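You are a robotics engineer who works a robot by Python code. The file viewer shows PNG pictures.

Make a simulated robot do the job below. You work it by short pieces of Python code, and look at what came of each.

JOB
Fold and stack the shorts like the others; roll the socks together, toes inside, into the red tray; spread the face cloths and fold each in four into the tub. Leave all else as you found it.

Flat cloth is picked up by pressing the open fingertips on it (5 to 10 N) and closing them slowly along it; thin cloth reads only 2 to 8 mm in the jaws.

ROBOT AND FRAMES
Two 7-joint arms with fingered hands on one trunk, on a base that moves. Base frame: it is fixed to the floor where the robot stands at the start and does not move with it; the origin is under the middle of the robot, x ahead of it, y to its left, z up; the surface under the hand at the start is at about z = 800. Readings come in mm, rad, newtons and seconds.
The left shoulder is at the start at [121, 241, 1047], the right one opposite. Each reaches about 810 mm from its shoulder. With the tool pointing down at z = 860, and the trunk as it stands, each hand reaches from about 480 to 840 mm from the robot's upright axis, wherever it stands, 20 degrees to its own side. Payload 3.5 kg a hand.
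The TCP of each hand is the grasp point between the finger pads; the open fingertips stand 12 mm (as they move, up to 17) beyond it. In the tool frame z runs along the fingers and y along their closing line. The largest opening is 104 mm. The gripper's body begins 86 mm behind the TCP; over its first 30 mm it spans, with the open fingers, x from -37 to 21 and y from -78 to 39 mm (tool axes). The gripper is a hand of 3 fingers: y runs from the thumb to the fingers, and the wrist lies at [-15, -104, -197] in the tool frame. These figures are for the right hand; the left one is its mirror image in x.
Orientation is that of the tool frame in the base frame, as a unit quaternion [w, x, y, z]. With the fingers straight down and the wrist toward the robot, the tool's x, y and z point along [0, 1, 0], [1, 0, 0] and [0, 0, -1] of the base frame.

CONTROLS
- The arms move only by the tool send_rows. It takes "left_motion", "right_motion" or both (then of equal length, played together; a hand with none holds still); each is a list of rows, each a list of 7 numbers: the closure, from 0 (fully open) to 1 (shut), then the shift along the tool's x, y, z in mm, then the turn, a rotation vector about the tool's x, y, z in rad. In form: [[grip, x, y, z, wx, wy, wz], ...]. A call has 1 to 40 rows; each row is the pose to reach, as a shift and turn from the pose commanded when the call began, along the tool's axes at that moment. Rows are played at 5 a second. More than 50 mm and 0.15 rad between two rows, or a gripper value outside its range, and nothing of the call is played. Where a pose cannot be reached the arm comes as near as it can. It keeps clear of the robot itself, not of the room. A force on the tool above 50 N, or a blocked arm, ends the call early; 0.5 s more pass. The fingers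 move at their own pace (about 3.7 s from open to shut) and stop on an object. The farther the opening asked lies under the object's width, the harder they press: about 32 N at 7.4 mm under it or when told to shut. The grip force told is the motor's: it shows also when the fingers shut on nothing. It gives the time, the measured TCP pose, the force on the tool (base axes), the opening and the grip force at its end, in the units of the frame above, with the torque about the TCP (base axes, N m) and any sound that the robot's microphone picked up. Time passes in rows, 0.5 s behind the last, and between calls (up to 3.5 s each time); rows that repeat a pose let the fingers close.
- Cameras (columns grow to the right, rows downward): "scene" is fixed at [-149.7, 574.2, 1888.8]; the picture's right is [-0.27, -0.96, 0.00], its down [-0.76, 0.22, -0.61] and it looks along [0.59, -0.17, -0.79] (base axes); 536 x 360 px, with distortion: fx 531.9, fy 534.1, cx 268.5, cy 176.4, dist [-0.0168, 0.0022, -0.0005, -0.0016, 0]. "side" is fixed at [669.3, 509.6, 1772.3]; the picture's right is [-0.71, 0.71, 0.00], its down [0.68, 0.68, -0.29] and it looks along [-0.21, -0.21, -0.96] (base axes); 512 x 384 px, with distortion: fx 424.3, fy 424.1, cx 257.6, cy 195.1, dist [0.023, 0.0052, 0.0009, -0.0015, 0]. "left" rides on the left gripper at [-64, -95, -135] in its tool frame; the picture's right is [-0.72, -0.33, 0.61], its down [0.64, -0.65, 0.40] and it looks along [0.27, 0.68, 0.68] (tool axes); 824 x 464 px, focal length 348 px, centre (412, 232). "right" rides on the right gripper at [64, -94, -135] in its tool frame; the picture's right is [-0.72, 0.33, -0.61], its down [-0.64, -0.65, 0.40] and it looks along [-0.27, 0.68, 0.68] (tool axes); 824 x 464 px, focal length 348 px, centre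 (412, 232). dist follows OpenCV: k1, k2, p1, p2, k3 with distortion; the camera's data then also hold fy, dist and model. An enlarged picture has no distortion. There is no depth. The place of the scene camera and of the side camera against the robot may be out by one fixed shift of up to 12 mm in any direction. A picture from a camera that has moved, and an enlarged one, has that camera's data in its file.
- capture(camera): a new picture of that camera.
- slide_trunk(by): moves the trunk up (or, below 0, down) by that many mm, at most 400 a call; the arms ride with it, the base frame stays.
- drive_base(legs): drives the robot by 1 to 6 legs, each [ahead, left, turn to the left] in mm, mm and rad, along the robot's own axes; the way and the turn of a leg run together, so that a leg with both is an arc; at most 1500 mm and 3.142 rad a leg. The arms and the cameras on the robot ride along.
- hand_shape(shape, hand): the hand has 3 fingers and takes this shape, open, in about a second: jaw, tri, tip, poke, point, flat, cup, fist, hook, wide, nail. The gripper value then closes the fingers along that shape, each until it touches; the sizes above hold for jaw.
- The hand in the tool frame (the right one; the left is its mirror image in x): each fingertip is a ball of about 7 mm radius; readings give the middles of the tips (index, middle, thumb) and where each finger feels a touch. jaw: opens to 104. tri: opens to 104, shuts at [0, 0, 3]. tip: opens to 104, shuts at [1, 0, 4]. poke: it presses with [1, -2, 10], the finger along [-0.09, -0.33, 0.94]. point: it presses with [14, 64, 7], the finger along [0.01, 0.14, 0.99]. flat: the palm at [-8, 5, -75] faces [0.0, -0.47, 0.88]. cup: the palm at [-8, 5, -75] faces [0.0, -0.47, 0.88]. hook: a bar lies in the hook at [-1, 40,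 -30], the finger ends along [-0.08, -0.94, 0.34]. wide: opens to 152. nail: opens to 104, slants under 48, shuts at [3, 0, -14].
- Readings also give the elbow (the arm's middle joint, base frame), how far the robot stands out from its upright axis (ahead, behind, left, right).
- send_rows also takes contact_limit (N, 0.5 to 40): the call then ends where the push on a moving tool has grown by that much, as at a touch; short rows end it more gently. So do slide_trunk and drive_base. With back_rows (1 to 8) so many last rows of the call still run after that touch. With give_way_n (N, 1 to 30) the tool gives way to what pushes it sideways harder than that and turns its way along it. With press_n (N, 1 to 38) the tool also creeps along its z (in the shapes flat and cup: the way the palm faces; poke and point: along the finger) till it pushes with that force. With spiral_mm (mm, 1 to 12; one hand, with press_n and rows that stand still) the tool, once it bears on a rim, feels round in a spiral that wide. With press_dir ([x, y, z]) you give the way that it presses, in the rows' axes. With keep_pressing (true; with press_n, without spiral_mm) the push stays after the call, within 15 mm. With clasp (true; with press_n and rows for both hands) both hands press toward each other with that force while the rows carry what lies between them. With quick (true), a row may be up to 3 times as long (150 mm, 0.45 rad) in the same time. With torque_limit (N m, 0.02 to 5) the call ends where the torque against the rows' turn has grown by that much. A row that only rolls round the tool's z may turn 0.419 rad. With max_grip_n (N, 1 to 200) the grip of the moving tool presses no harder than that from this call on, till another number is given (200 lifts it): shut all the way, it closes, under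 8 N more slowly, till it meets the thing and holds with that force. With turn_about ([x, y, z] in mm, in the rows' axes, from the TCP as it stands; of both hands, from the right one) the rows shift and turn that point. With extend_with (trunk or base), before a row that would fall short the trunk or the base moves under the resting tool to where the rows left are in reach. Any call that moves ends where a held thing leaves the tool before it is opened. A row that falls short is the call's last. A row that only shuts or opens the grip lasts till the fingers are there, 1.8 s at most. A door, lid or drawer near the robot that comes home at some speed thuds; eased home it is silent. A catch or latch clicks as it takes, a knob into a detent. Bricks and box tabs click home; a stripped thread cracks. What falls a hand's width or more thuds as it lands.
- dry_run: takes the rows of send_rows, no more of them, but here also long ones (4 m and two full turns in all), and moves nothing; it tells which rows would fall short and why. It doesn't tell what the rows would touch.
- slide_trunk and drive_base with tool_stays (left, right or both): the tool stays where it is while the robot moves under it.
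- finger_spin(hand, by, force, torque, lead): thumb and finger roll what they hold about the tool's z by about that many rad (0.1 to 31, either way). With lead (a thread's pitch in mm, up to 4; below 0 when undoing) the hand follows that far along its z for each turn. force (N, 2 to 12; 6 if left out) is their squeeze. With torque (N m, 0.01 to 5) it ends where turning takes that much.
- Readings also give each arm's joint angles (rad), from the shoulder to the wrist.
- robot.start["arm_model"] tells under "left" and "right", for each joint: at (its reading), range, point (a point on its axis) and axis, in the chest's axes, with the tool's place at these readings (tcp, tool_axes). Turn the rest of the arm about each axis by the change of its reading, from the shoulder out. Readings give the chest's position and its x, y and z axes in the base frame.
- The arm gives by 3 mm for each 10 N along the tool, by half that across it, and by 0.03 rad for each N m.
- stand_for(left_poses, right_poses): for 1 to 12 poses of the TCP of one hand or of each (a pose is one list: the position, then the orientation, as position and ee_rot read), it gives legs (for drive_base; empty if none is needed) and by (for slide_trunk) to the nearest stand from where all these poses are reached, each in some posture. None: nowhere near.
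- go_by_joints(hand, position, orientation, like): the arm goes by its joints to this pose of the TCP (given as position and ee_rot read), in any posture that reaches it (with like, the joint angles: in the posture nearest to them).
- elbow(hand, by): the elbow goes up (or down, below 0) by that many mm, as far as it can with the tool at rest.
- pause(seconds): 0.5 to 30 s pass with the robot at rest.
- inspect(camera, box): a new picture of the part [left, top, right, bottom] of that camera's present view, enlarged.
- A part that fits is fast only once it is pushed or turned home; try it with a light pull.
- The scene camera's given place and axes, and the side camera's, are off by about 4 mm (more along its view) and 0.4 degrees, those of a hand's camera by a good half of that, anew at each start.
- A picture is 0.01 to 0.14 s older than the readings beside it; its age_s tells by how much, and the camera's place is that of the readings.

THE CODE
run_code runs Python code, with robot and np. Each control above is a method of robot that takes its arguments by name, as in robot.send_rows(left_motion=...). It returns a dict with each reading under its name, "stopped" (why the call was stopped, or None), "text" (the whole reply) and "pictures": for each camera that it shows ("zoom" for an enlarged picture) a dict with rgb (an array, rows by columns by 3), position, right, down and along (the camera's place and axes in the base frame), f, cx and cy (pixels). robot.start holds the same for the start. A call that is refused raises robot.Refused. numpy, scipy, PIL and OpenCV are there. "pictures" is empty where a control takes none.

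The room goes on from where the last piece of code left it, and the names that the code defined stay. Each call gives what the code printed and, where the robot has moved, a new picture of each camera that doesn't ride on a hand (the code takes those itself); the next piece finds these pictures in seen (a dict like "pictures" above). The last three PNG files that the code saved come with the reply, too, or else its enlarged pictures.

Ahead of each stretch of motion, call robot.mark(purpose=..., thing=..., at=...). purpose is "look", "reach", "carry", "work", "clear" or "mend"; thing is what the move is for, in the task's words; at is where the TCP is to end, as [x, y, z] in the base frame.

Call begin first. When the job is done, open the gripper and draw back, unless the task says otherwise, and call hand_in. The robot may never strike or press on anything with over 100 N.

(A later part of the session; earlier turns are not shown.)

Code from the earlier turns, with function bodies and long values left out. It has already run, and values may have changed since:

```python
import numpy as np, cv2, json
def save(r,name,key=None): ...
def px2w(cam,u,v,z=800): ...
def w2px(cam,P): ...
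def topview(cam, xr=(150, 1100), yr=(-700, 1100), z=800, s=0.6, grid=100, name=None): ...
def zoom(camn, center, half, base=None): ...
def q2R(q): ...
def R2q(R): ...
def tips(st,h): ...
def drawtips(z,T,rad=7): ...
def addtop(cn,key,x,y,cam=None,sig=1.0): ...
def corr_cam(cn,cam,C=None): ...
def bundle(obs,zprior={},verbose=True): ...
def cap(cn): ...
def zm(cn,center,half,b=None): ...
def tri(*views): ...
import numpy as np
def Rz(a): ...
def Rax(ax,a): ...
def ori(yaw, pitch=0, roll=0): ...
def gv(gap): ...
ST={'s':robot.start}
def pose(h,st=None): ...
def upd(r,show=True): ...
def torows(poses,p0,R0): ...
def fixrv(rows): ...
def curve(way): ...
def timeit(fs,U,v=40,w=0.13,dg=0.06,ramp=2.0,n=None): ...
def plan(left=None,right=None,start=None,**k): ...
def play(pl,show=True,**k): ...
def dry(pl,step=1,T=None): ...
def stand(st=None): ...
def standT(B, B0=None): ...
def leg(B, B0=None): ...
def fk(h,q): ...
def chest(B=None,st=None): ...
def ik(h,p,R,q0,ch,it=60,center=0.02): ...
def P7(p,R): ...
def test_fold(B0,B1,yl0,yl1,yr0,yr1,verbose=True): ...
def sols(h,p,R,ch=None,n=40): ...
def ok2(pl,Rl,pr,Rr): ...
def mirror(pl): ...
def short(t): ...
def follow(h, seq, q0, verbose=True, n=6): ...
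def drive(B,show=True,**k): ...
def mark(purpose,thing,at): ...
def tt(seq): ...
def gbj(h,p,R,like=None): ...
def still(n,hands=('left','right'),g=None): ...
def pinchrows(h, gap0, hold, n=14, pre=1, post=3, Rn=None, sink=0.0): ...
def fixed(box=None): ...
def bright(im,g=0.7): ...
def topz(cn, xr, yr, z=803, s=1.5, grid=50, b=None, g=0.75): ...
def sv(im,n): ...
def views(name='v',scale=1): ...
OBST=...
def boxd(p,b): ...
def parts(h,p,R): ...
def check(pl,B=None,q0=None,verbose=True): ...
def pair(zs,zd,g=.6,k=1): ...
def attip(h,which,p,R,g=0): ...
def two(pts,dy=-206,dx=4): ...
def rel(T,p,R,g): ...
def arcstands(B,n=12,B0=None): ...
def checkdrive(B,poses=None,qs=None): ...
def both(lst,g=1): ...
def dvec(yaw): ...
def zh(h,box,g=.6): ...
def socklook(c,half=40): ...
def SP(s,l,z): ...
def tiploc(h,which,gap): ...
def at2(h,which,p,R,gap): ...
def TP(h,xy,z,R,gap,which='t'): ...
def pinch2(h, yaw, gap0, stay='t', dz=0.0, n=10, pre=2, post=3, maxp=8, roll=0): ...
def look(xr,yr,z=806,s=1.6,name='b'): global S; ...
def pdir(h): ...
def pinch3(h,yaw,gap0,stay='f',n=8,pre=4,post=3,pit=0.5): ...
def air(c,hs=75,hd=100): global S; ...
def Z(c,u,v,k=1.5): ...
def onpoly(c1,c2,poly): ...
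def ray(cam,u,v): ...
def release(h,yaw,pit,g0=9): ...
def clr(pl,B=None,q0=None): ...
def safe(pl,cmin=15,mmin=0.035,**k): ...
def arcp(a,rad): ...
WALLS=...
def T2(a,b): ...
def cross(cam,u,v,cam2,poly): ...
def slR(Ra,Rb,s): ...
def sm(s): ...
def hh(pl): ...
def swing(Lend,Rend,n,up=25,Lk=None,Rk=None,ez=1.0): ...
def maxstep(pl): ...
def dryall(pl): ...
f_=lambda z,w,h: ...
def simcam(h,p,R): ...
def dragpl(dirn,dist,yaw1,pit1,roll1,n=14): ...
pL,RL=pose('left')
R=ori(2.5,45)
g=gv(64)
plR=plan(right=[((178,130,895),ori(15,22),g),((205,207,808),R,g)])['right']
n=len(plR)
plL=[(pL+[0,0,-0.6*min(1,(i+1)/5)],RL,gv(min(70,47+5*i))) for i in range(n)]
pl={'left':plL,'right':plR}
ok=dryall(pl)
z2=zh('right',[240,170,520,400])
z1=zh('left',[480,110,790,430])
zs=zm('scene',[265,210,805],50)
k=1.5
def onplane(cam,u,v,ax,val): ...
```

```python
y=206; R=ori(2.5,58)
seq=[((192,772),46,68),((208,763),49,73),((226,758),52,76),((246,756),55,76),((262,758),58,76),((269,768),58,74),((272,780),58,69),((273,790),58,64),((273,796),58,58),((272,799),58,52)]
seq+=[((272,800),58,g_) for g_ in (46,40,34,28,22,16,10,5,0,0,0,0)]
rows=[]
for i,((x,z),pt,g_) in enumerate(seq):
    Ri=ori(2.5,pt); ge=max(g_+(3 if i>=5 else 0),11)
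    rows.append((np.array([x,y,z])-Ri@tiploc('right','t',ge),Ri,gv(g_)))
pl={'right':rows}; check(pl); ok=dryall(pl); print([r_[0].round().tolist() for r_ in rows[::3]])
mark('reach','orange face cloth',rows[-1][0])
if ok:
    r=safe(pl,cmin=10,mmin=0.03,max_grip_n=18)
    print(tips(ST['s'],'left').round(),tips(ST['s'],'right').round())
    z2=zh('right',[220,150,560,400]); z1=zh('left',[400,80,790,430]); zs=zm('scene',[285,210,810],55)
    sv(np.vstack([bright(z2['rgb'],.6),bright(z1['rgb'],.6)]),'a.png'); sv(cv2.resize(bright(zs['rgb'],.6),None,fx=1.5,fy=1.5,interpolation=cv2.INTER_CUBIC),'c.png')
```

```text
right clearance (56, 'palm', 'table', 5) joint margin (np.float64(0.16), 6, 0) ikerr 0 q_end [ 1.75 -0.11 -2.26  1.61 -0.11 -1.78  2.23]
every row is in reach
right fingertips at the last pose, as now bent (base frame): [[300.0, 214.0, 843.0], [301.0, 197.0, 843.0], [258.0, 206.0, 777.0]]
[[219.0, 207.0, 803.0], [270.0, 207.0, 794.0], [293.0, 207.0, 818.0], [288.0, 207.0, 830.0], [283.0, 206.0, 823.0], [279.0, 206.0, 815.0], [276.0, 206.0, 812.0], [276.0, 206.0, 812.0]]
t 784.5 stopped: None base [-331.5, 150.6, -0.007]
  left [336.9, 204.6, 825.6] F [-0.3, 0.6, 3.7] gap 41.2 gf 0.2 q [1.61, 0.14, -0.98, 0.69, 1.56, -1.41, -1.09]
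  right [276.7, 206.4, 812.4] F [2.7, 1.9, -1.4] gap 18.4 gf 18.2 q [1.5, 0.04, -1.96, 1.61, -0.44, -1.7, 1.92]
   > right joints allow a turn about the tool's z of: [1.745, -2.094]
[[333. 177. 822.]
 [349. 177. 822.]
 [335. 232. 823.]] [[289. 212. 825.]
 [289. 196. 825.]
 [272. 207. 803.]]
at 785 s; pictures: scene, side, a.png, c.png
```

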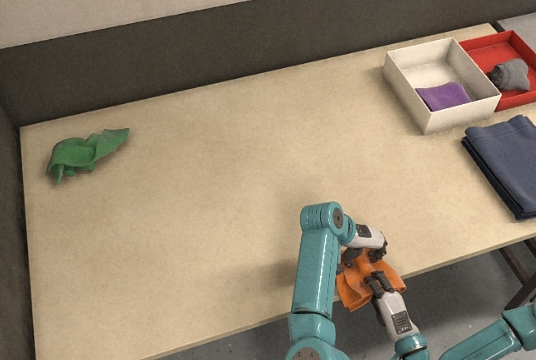

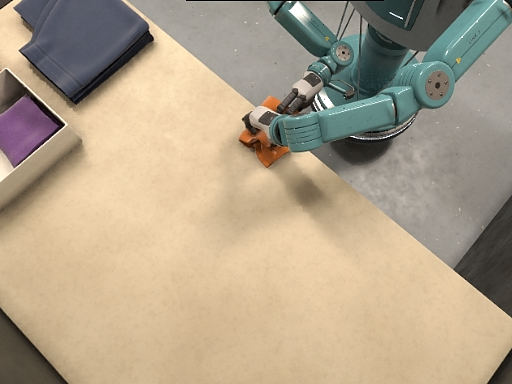

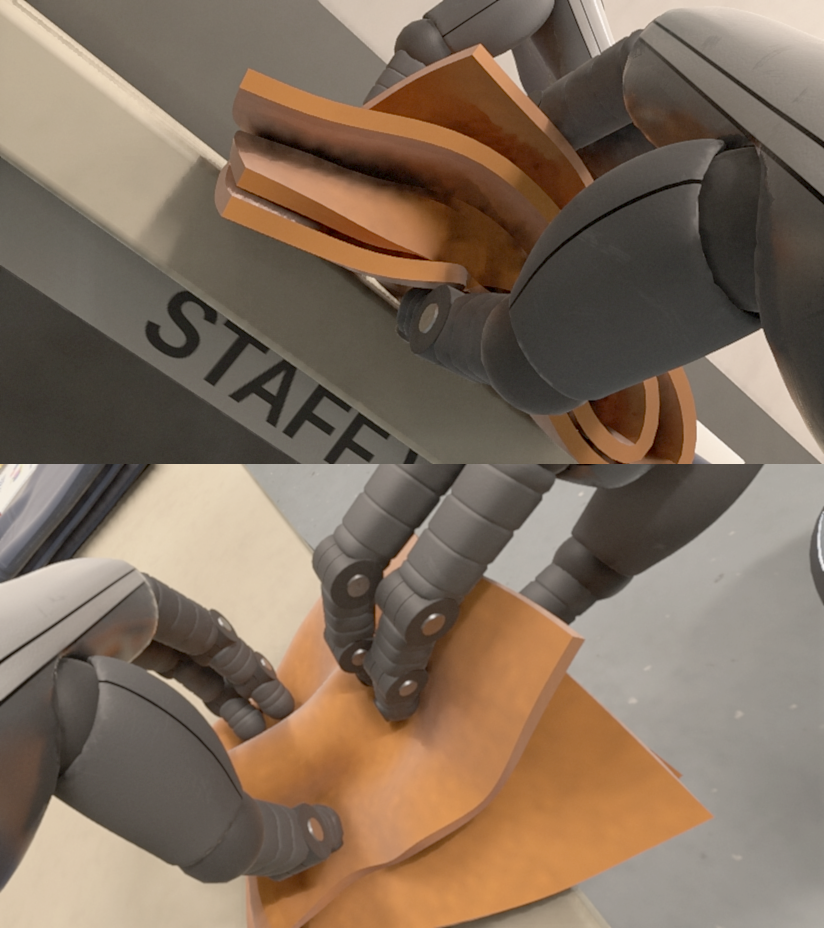

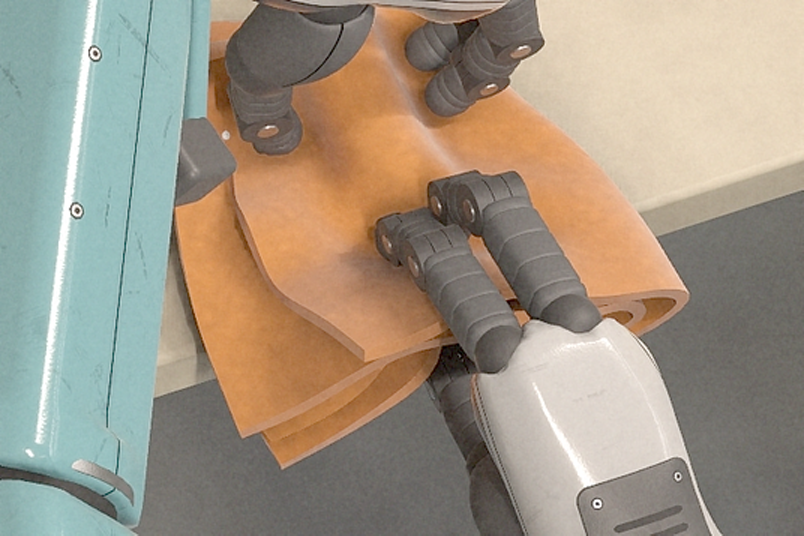

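```python
BT2=(48,-40,10)
R_,t_=standT(BT2,stand()); pT=R_@np.array([832,-211,1040.])+t_; RT=R_@ori(2.8,38); print(pT,stand())
pL,RL=pose('left'); pR,RR=pose('right')
plL=plan(left=[(pL+[0,0,14],RL,gv(66)),(pL+[4,14,60],ori(-84,0),gv(70)),((300,340,950),ori(-55,5),gv(66)),((230,450,1000),ori(-15,15),gv(60))],v=30)['left']
plR=plan(right=[(pR+[-3,0,22],ori(2.5,55),1.0),((278,180,900),ori(0,48),1.0),((330,30,1010),ori(-5,40),1.0),(pT,RT,1.0)],v=30)['right']
plR=[(pR,RR,1.0)]*3+plR
n=max(len(plL),len(plR)); plL+=[plL[-1]]*(n-len(plL)); plR+=[plR[-1]]*(n-len(plR))
pl={'left':plL,'right':plR}; check(pl); print(n,hh(pl)); ok=dryall(pl)
mark('carry','orange face cloth',pT)
if ok:
    r=safe(pl,cmin=10,mmin=0.03)
    L,Rr,zs,zd=air(pT+[20,0,-60],90,110)
    checkdrive(BT2)
```

```text
[ 408.7454727  -159.13156144 1040.        ] [-331.5         150.6          -0.40107046]
left clearance (85, 'palm', 'table', 0) joint margin (np.float64(0.41), 4, 14) ikerr 0 q_end [ 1.47  1.24 -0.71  2.1   1.25 -1.28  0.54]
right clearance (71, 'palm', 'table', 0) joint margin (np.float64(0.27), 6, 6) ikerr 0 q_end [ 1.91  0.92 -1.4   1.68  0.53 -1.01  1.13]
22 (98, 'palm', 'palm', 0)
every row is in reach
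left fingertips at the last pose, as now bent (base frame): [[255.0, 439.0, 1001.0], [261.0, 455.0, 1002.0], [205.0, 458.0, 988.0]]
right fingertips at the last pose, as now bent (base frame): [[426.0, -155.0, 1048.0], [423.0, -172.0, 1048.0], [402.0, -158.0, 1033.0]]
t 789.3 stopped: None base [-331.5, 150.6, -0.007]
  left [230.7, 450.8, 998.3] F [-0.4, 1.3, -0.5] gap 60.0 gf 0.1 q [1.44, 1.24, -0.69, 2.1, 1.24, -1.28, 0.53]
  right [409.1, -158.8, 1039.3] F [1.0, 1.1, -2.3] gap 14.7 gf 18.0 q [1.88, 0.92, -1.35, 1.68, 0.53, -1.01, 1.1]
   > left joints allow a turn about the tool's z of: [3.316, -2.793]
   > right joints allow a turn about the tool's z of: [2.094, -0.698]
drive clearance (127, 'right', 'tcp', 'tub') base x max (edge-corrected) 46
at 791 s; pictures: scene, side, a.png, b.png
```

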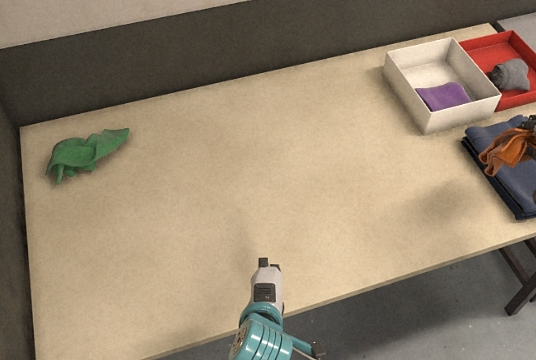

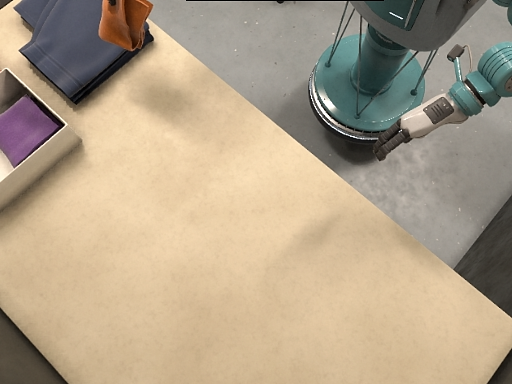

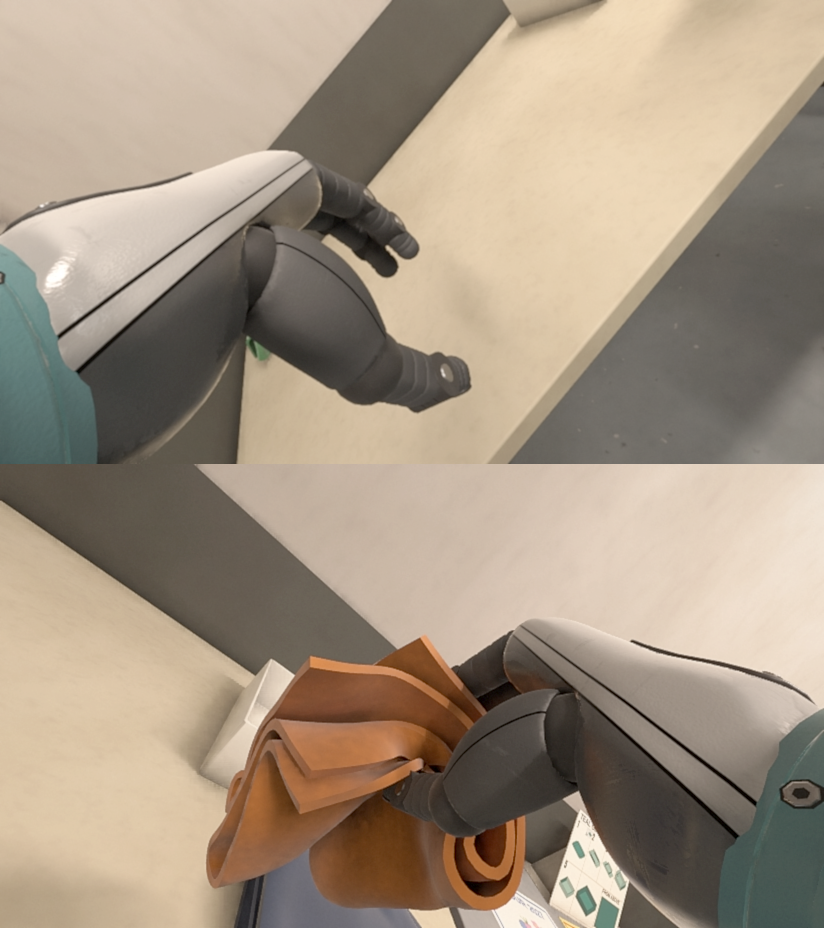

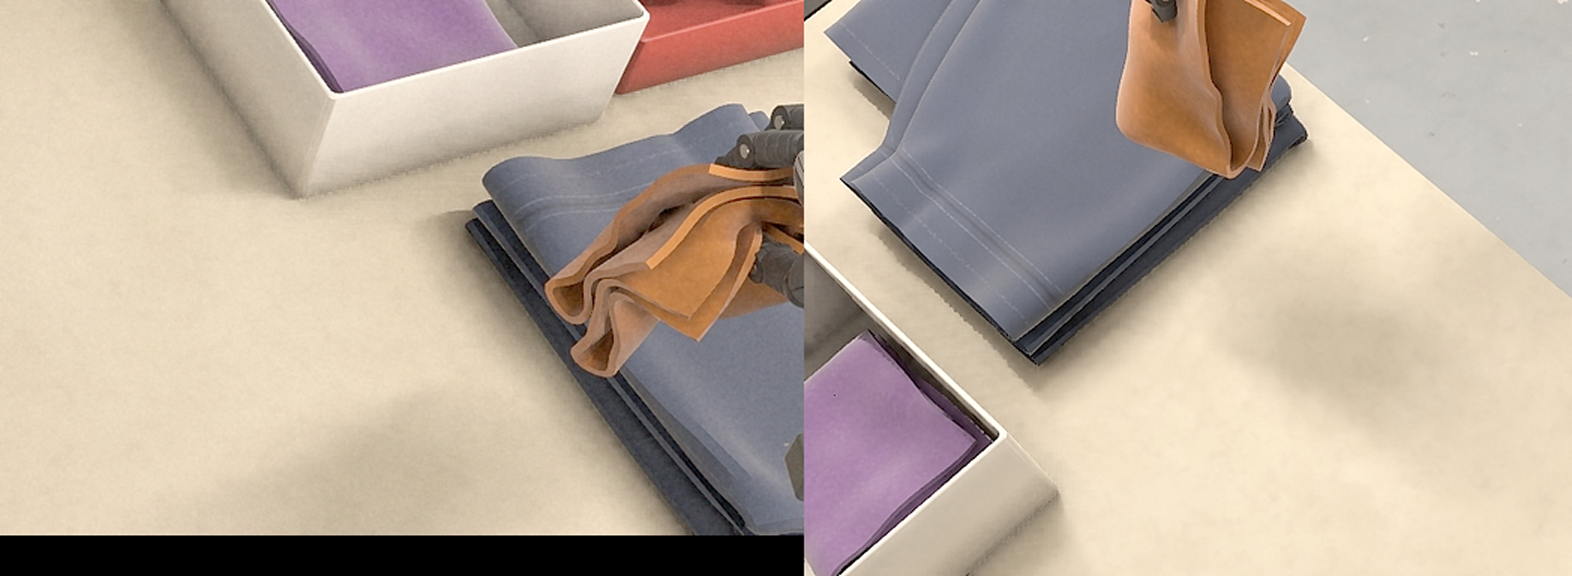

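```python
mark('carry','orange face cloth',(832,-211,1040))
r=drive(BT2)
L,Rr,zs,zd=air(np.array([830,-211,950.]),75,110)
```

```text
t 793.6 stopped: None base [54.9, -34.9, 0.174]
  left [555.5, 360.2, 998.2] F [-0.5, 1.1, -0.6] gap 60.0 gf 0.2 q [1.44, 1.24, -0.69, 2.1, 1.24, -1.28, 0.53]
  right [839.8, -207.8, 1039.3] F [1.3, 1.3, -2.3] gap 14.5 gf 18.2 q [1.88, 0.92, -1.35, 1.68, 0.52, -1.01, 1.1]
at 794 s; pictures: scene, side, a.png, b.png
```

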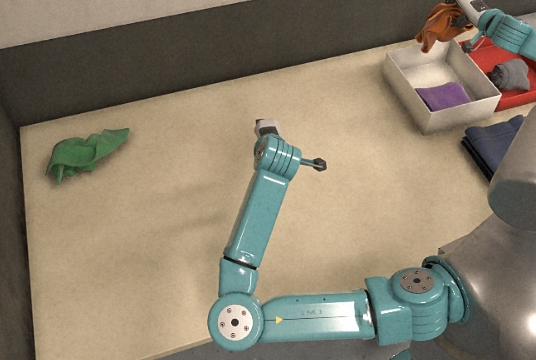

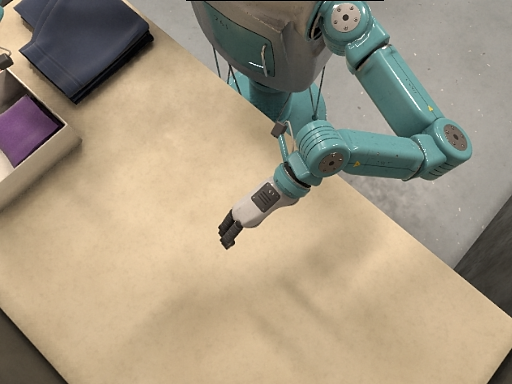

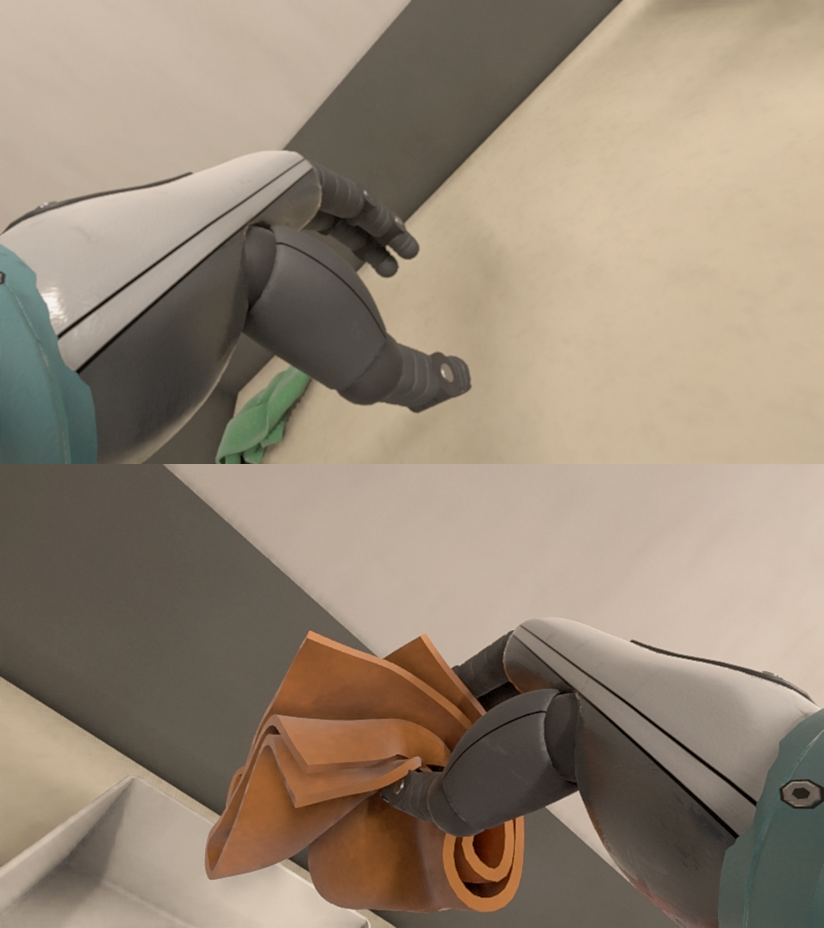

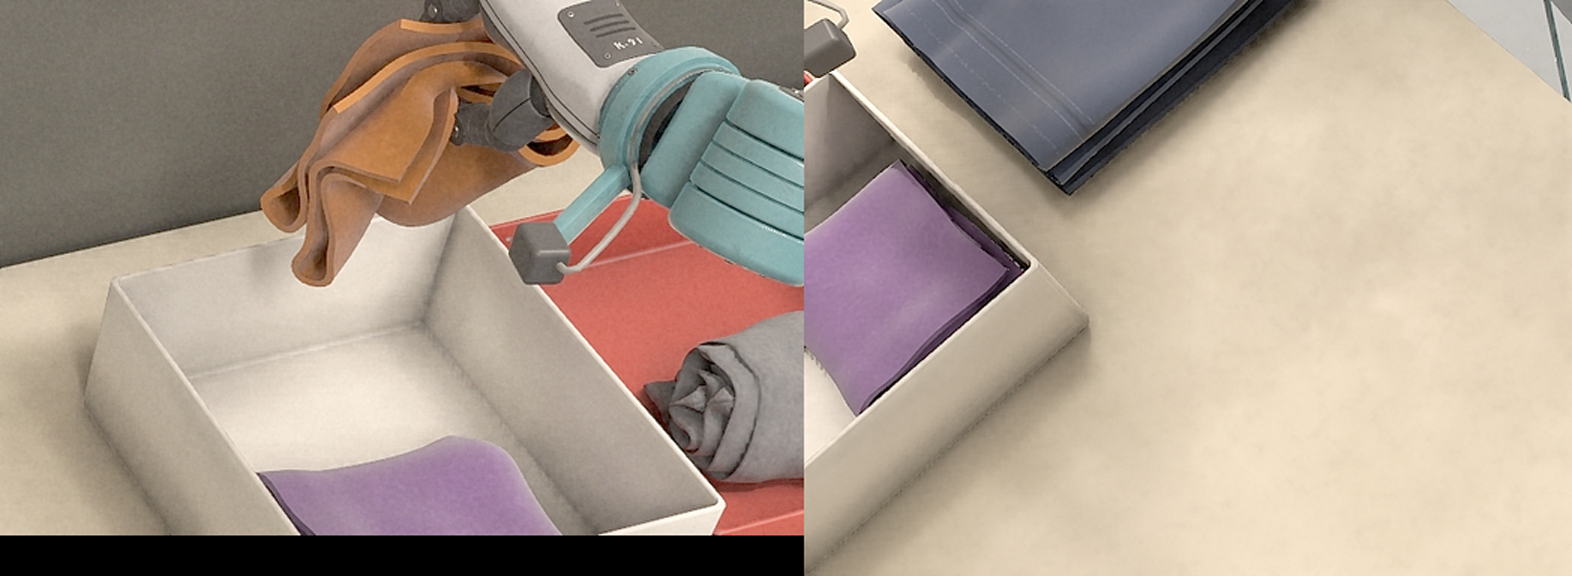

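```python
p0,R0=pose('right')
for nm,a,b in [('bottom loop left',(312,286),(212,413)),('L1 corner',(408,207),(296,343)),('L3 corner',(333,103),(310,168)),('L4 corner',(403,20),(425,170)),('fold2 near',(552,163),(488,446)),('far right',(400,224),(330,440))]:
    p,e=tri(Z(zs,*a),(Rr,*b)); print(nm,p,(p-p0).round(),e)
```

```text
bottom loop left [ 849.7 -176.6  919.4] [  10.   31. -120.] [0.1, 0.1]
L1 corner [ 787.6 -171.6 1019.5] [-52.  36. -20.] [0.9, 0.9]
L3 corner [ 818.1 -134.4 1064.3] [-22.  73.  25.] [0.0, 0.0]
L4 corner [ 831.4 -169.6 1094.8] [-8. 38. 56.] [0.3, 0.3]
fold2 near [ 767.5 -232.6 1044.7] [-72. -25.   5.] [3.1, 3.1]
far right [ 922.9 -275.8  883.7] [  83.  -68. -156.] [0.7, 0.7]
at 794 s; pictures: none, as the robot has not moved
```

```python
OB0=dict(OBST); OBST.pop('tub'); OBST.update(WALLS)
def tubpl(pe):
    return plan(right=[((790,-208,1025),ori(2.8,5),1.0),((760,-208,990),ori(2.8,-15),1.0),((742,-208,935),ori(2.8,-18),1.0),((795,-208,875),ori(2.8,pe+3),1.0),((803,-208,848),ori(2.8,pe),1.0),((835,-208,850),ori(2.8,pe+8),gv(40))])
for pe in (-20,-28,-35):
    pl=tubpl(pe); print(pe); check(pl); dryall(pl)
for B in [(48,-35,20),(48,-35,28)]:
  for pe in (-28,-38):
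    pl=tubpl(pe); pl['right']=[pl['right'][0]]*3+pl['right']; print(B,pe,end=' '); check(pl,B=B)
OBST.clear(); OBST.update(OB0)
```

```text
-20
right clearance (48, 'palm', 'tubF', 19) joint margin (np.float64(0.41), 6, 7) ikerr 0 q_end [ 1.82  0.49 -1.42  0.75  1.29 -1.24  0.41]
every row is in reach
right fingertips at the last pose, as now bent (base frame): [[849.0, -202.0, 843.0], [848.0, -218.0, 845.0], [823.0, -209.0, 851.0]]
-28
right clearance (37, 'palm', 'tubF', 19) joint margin (np.float64(0.04), 4, 12) ikerr 10 q_end [ 1.88  0.16 -1.44  0.07  1.43 -1.31  0.03]
right hand would fall short: row 13, 14, 15, 16, 17, 18, 19, 20 (row 13: the arm is stretched; short by 9.0 mm and 0.017 rad; the last pose is in reach with the trunk moved by -50.0 mm; with extend_with the robot looks for a place from which the rows are in reach)
right fingertips at the last pose, as now bent (base frame): [[847.0, -202.0, 841.0], [847.0, -218.0, 843.0], [823.0, -209.0, 852.0]]
-35
right clearance (27, 'palm', 'tubF', 19) joint margin (np.float64(0.12), 4, 11) ikerr 31 q_end [ 1.87  0.2  -1.48  0.16  1.46 -1.41  0.08]
right hand would fall short: row 12, 13, 14, 15, 16, 17, 18, 19, 20 (row 12: the arm is stretched; short by 17.0 mm and 0.052 rad; the last pose is in reach with the trunk moved by -150.0 mm; with extend_with the robot looks for a place from which the rows are in reach)
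right fingertips at the last pose, as now bent (base frame): [[846.0, -202.0, 840.0], [846.0, -218.0, 842.0], [823.0, -209.0, 854
(48, -35, 20) -28 right clearance (37, 'palm', 'tubF', 22) joint margin (np.float64(0.35), 6, 10) ikerr 0 q_end [ 1.83  0.7  -1.41  0.73  1.36 -1.37  0.33]
(48, -35, 20) -38 right clearance (23, 'palm', 'tubF', 23) joint margin (np.float64(0.07), 4, 15) ikerr 17 q_end [ 1.88  0.4  -1.42  0.11  1.4  -1.49  0.  ]
(48, -35, 28) -28 right clearance (37, 'palm', 'tubF', 22) joint margin (np.float64(0.29), 6, 10) ikerr 0 q_end [ 1.79  1.01 -1.37  0.97  1.35 -1.4   0.4 ]
(48, -35, 28) -38 right clearance (23, 'palm', 'tubF', 23) joint margin (np.float64(0.3), 6, 11) ikerr 0 q_end [ 1.85  0.76 -1.39  0.45  1.4  -1.53  0.13]
at 794 s; pictures: scene, side
```

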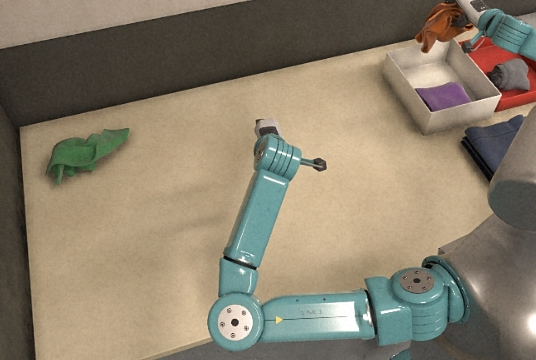

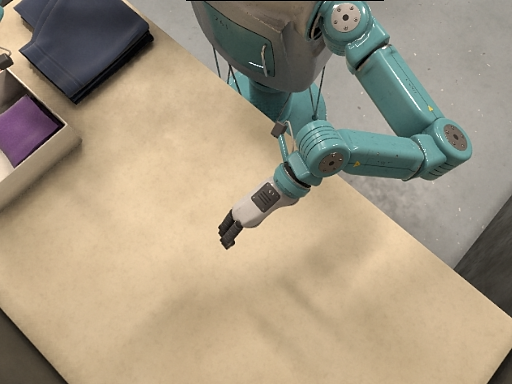

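```python
pl=plan(right=[((800,-209,1035),ori(2.8,8),1.0),((778,-210,1012),ori(2.8,-20),1.0)],v=22); check(pl)
mark('carry','orange face cloth',(778,-210,1012))
r=safe(pl)
L,Rr,zs,zd=air(np.array([780,-211,930.]),75,110)
```

```text
right clearance (140, 'elbow', 'stack', 0) joint margin (np.float64(0.33), 6, 9) ikerr 0 q_end [ 2.12  0.46 -1.38  0.71  1.38 -1.68  0.36]
t 797.4 stopped: None base [55.3, -35.1, 0.174]
  left [555.7, 360.3, 998.2] F [-0.4, 1.0, -0.8] gap 60.0 gf 0.1 q [1.44, 1.24, -0.69, 2.1, 1.24, -1.28, 0.53]
  right [777.5, -209.6, 1012.8] F [0.7, -0.6, 0.0] gap 13.3 gf 18.1 q [2.1, 0.45, -1.32, 0.71, 1.33, -1.7, 0.35]
   > right joints allow a turn about the tool's z of: [0.698, -0.524]
at 798 s; pictures: scene, side, a.png, b.png
```

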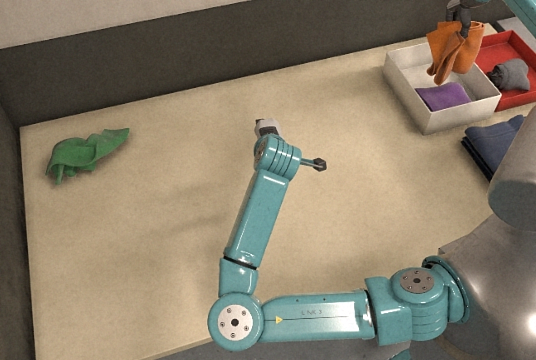

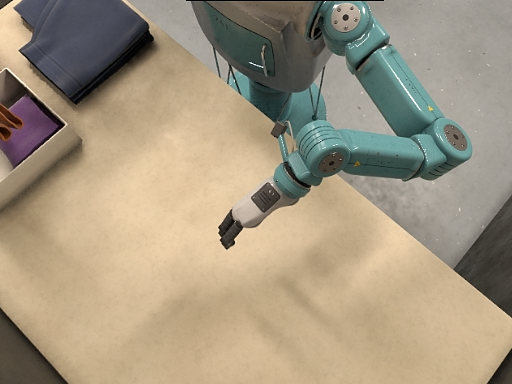

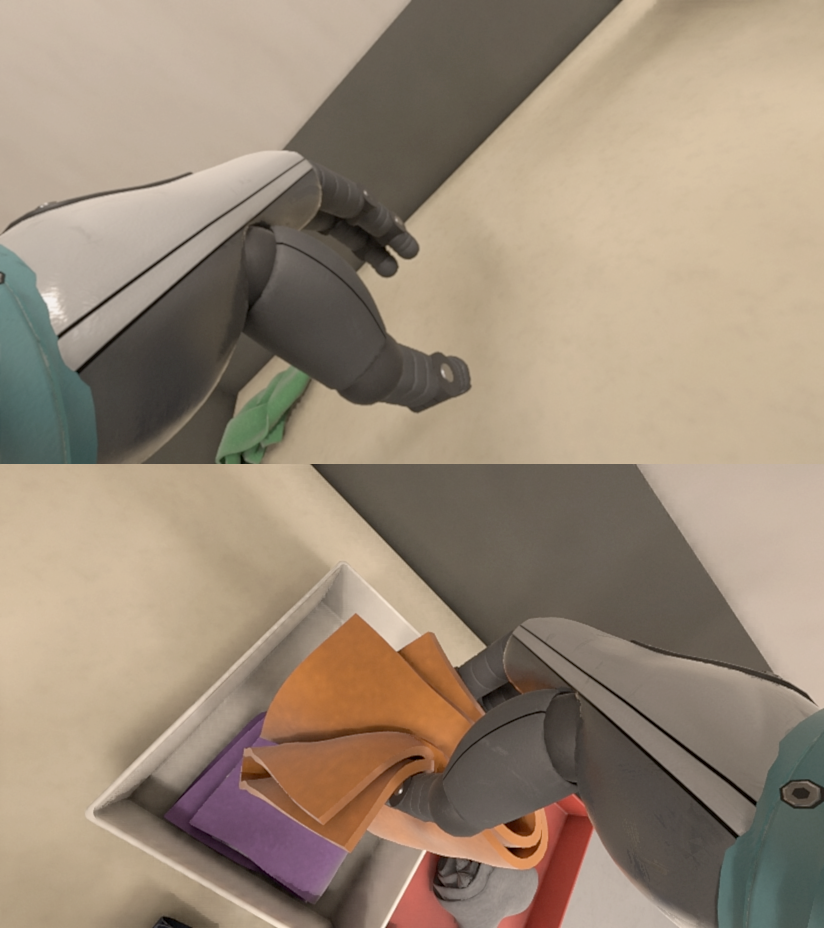

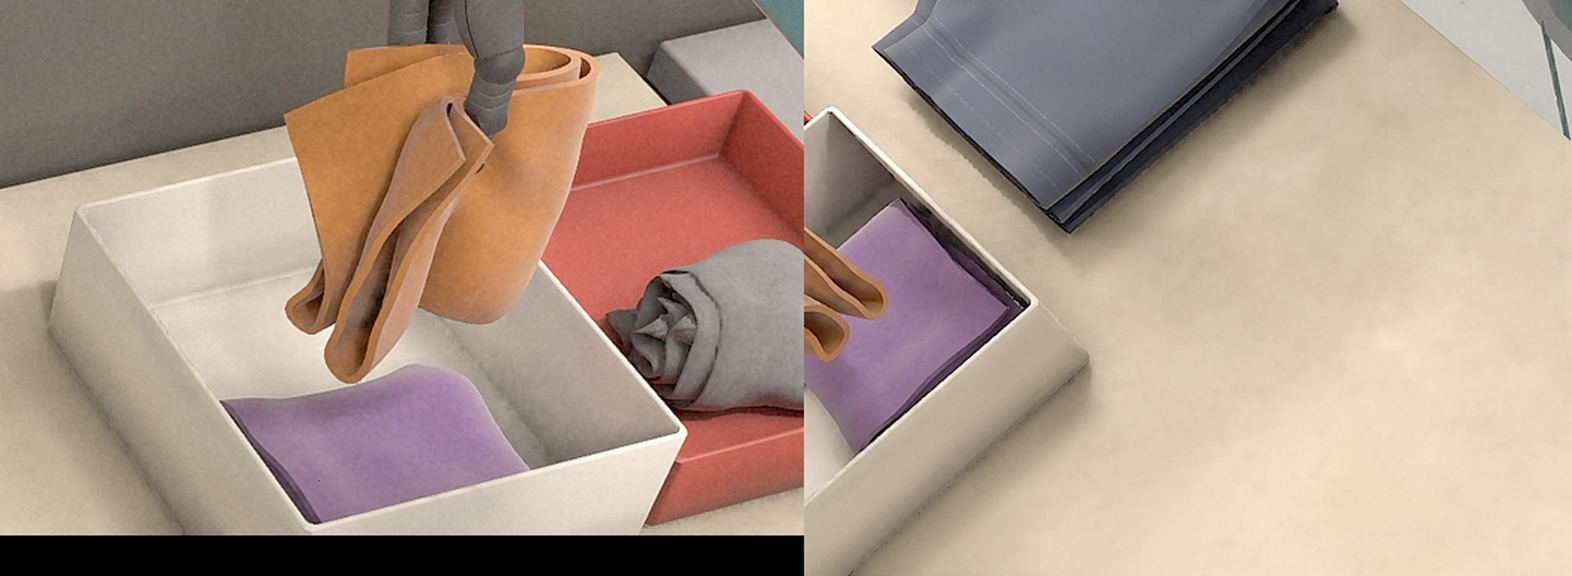

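```python
p0,R0=pose('right')
for nm,a,b in [('L12 loop',(345,381),(875,318)),('L34 loop',(306,333),(830,360))]:
    p,e=tri(Z(zs,*a),Z(zd,*b)); print(nm,p,(p-p0).round(),e)
for nm,a,b in [('L1 corner',(492,143),(350,388)),('L2 corner',(463,163),(323,361)),('L3 corner',(285,114),(356,150)),('L4 corner',(347,52),(430,168)),('fold2 near',(598,62),(540,398))]:
    p,e=tri(Z(zs,*a),(Rr,*b)); print(nm,p,(p-p0).round(),e)
for z in (880,890,900): print(z,px2w(*Z(zs,485,322),z))
```

```text
L12 loop [ 741.2 -167.4  900.5] [ -36.   42. -112.] [0.0, 0.0]
L34 loop [ 779.  -163.8  900.7] [   2.   46. -112.] [0.4, 0.4]
L1 corner [ 731.4 -196.1 1051.6] [-46.  14.  39.] [0.6, 0.6]
L2 corner [ 733.1 -185.7 1040.9] [-44.  24.  28.] [0.8, 0.8]
L3 corner [ 818.5 -141.5 1015.1] [41. 68.  2.] [0.3, 0.3]
L4 corner [ 825.6 -171.5 1040.6] [48. 38. 28.] [0.4, 0.4]
fold2 near [ 776.8 -278.9 1048.3] [ -1. -69.  36.] [0.6, 0.6]
880 [ 780.9310493  -275.31323871  880.        ]
890 [ 771.60791283 -266.93434831  890.        ]
900 [ 762.28477635 -258.55545791  900.        ]
at 798 s; pictures: none, as the robot has not moved
```

```python
OB0=dict(OBST); OBST.pop('tub'); OBST.update(WALLS)
y=-211
pts=[(762,1004,-19),(745,990,-17),(733,972,-16),(728,954,-16),(731,942,-17),(743,933,-18),(757,927,-19),(771,919,-20),(783,909,-21),(794,897,-22),(802,884,-22),(808,871,-22),(811,860,-22),(812,853,-22)]
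pl={'right':[(np.array([x,y,z],float),ori(2.8,pt),1.0) for x,z,pt in pts]}
check(pl); ok=dryall(pl)
mark('carry','orange face cloth',(812,y,853))
if ok:
    r=safe(pl)
    L,Rr,zs,zd=air(np.array([780,-211,860.]),60,90)
```

```text
right clearance (54, 'palm', 'tubF', 13) joint margin (np.float64(0.3), 6, 0) ikerr 0 q_end [ 1.84  0.37 -1.35  0.51  1.31 -1.41  0.25]
every row is in reach
right fingertips at the last pose, as now bent (base frame): [[822.0, -206.0, 846.0], [824.0, -222.0, 846.0], [800.0, -213.0, 854.0]]
t 801.2 stopped: None base [55.3, -35.1, 0.174]
  left [555.6, 360.3, 998.2] F [0.0, 1.4, -0.9] gap 60.0 gf 0.0 q [1.44, 1.24, -0.69, 2.1, 1.24, -1.28, 0.53]
  right [812.4, -211.1, 853.4] F [0.1, -0.7, 1.9] gap 12.0 gf 17.9 q [1.84, 0.36, -1.35, 0.5, 1.31, -1.41, 0.25]
   > right joints allow a turn about the tool's z of: [0.524, -0.175]
at 801 s; pictures: scene, side, a.png, b.png
```

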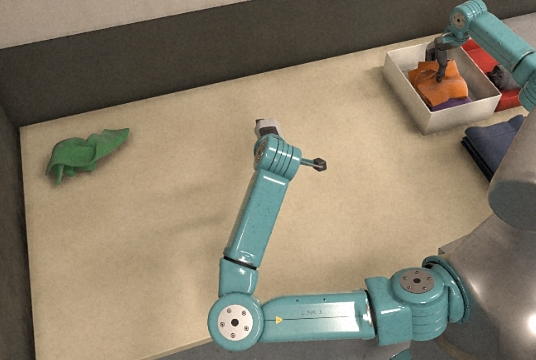

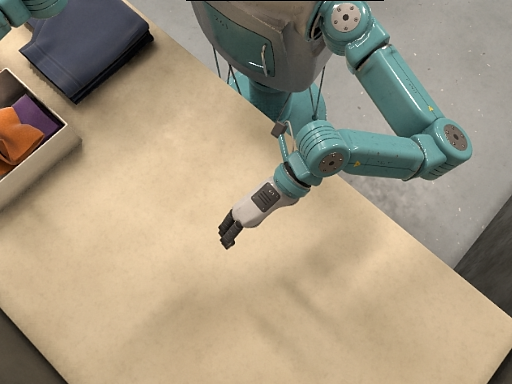

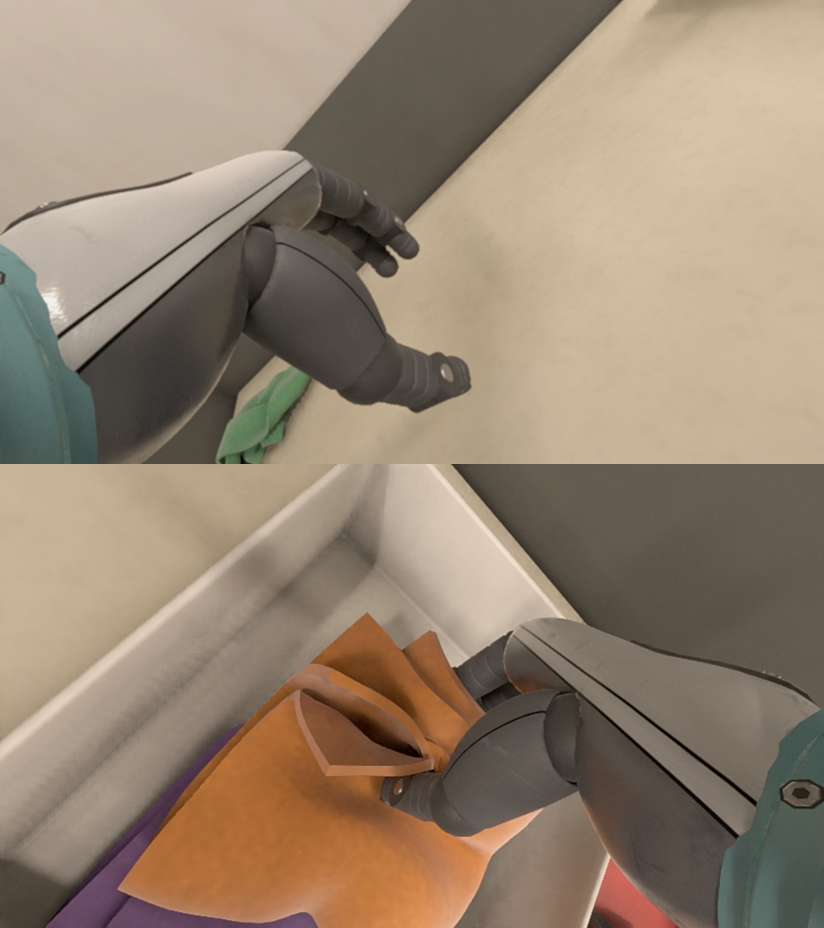

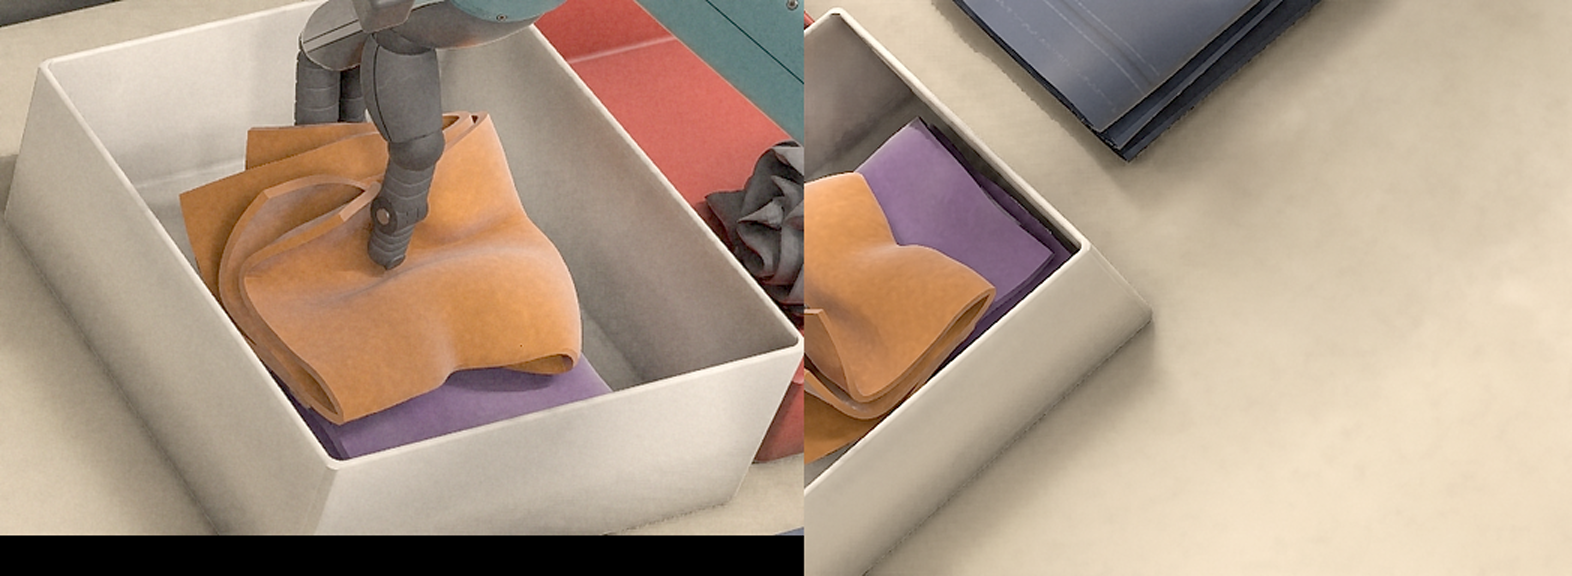

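```python
print('L12 loop',tri(Z(zs,340,423),Z(zd,995,291),(Rr,119,426)))
print('notch',tri(Z(zs,450,372),Z(zd,900,243),(Rr,308,448)))
print('right end',tri(Z(zs,578,368),Z(zd,860,173)))
print('L1 corner',tri(Z(zs,342,213),(Rr,327,306)))
print('L2 corner',tri(Z(zs,268,195),(Rr,312,203)))
print('L3 corner',tri(Z(zs,180,194),(Rr,367,149)))
print('L4 corner',tri(Z(zs,248,129),(Rr,432,167)))
zs2=zm('scene',[780,-200,850],38); zd2=zm('side',[770,-190,850],45); z2=zh('right',[60,120,600,464])
sv(np.vstack([np.hstack([f_(zs2,780,520),f_(zd2,693,520)]),np.hstack([f_(z2,923,520),np.zeros((520,550,3),np.uint8)])]),'a.png')
```

```text
L12 loop (array([ 712.6, -150.7,  852.1]), [1.4, 1.3, 1.8])
notch (array([ 735.3, -217.6,  842.8]), [3.2, 1.6, 1.7])
right end (array([ 724.7, -270.7,  841.1]), [1.9, 1.9])
L1 corner (array([ 782.7, -172.3,  899.7]), [0.0, 0.0])
L2 corner (array([ 803.9, -147.4,  898.7]), [2.0, 2.0])
L3 corner (array([ 860.8, -146.8,  850. ]), [0.3, 0.3])
L4 corner (array([ 864.2, -174.2,  877.3]), [0.3, 0.3])
at 801 s; pictures: a.png
```

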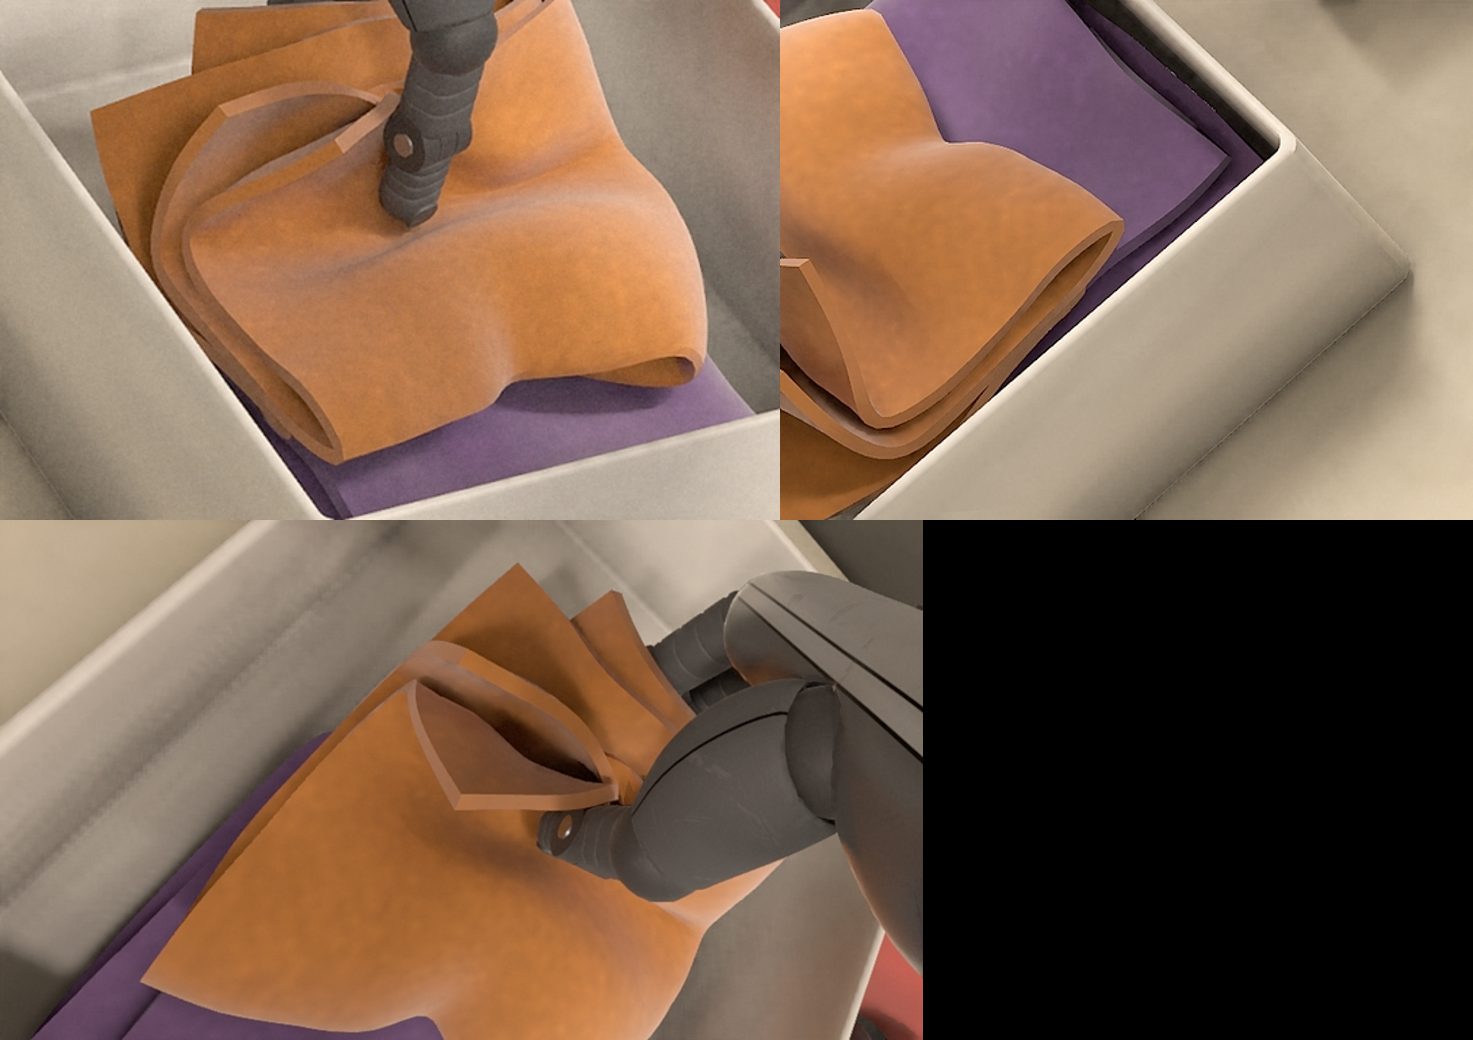

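```python
y=-211; T=tips(ST['s'],'right'); print(T.round())
seq=[(801,855,-22,20),(801,855,-20,26),(803,854,-16,31),(807,853,-11,35),(811,852,-6,36),(815,853,-2,36),(817,862,1,36),(817,878,3,38),(812,900,4,44),(800,925,5,50),(782,950,5,56)]
rows=[]
for i,(x,z,pt,g_) in enumerate(seq):
    Ri=ori(2.8,pt); ge=g_-(3 if i<4 else 0)
    rows.append((np.array([x,y-1,z])-Ri@tiploc('right','t',ge),Ri,gv(g_)))
rows=[rows[0]]+rows
pl={'right':rows}; check(pl); ok=dryall(pl); print([r_[0].round().tolist() for r_ in rows])
mark('clear','orange face cloth',rows[-1][0])
if ok:
    r=safe(pl)
    L,Rr,zs,zd=air(np.array([790,-211,850.]),55,80)
```

```text
[[ 823. -205.  845.]
 [ 824. -221.  846.]
 [ 800. -212.  855.]]
right clearance (50, 'palm', 'tubF', 0) joint margin (np.float64(0.35), 4, 0) ikerr 0 q_end [ 1.91  0.76 -1.35  1.34  1.08 -1.27  0.72]
every row is in reach
right fingertips at the last pose, as now bent (base frame): [[828.0, -204.0, 953.0], [831.0, -221.0, 953.0], [804.0, -212.0, 951.0]]
[[816.0, -211.0, 852.0], [816.0, -211.0, 852.0], [819.0, -211.0, 851.0], [824.0, -211.0, 851.0], [830.0, -211.0, 851.0], [836.0, -211.0, 852.0], [840.0, -211.0, 855.0], [842.0, -211.0, 865.0], [843.0, -211.0, 882.0], [841.0, -211.0, 905.0], [832.0, -210.0, 930.0], [817.0, -210.0, 956.0]]
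t 804.1 stopped: None base [55.3, -35.1, 0.174]
  left [555.7, 360.3, 998.3] F [-0.6, 1.8, -1.1] gap 60.0 gf 0.1 q [1.45, 1.24, -0.69, 2.1, 1.24, -1.28, 0.53]
  right [815.7, -210.5, 954.3] F [0.6, 0.0, -0.2] gap 54.3 gf 0.0 q [1.94, 0.77, -1.4, 1.35, 1.1, -1.25, 0.74]
   > right joints allow a turn about the tool's z of: [1.396, -1.222]
at 804 s; pictures: scene, side, a.png, b.png
```

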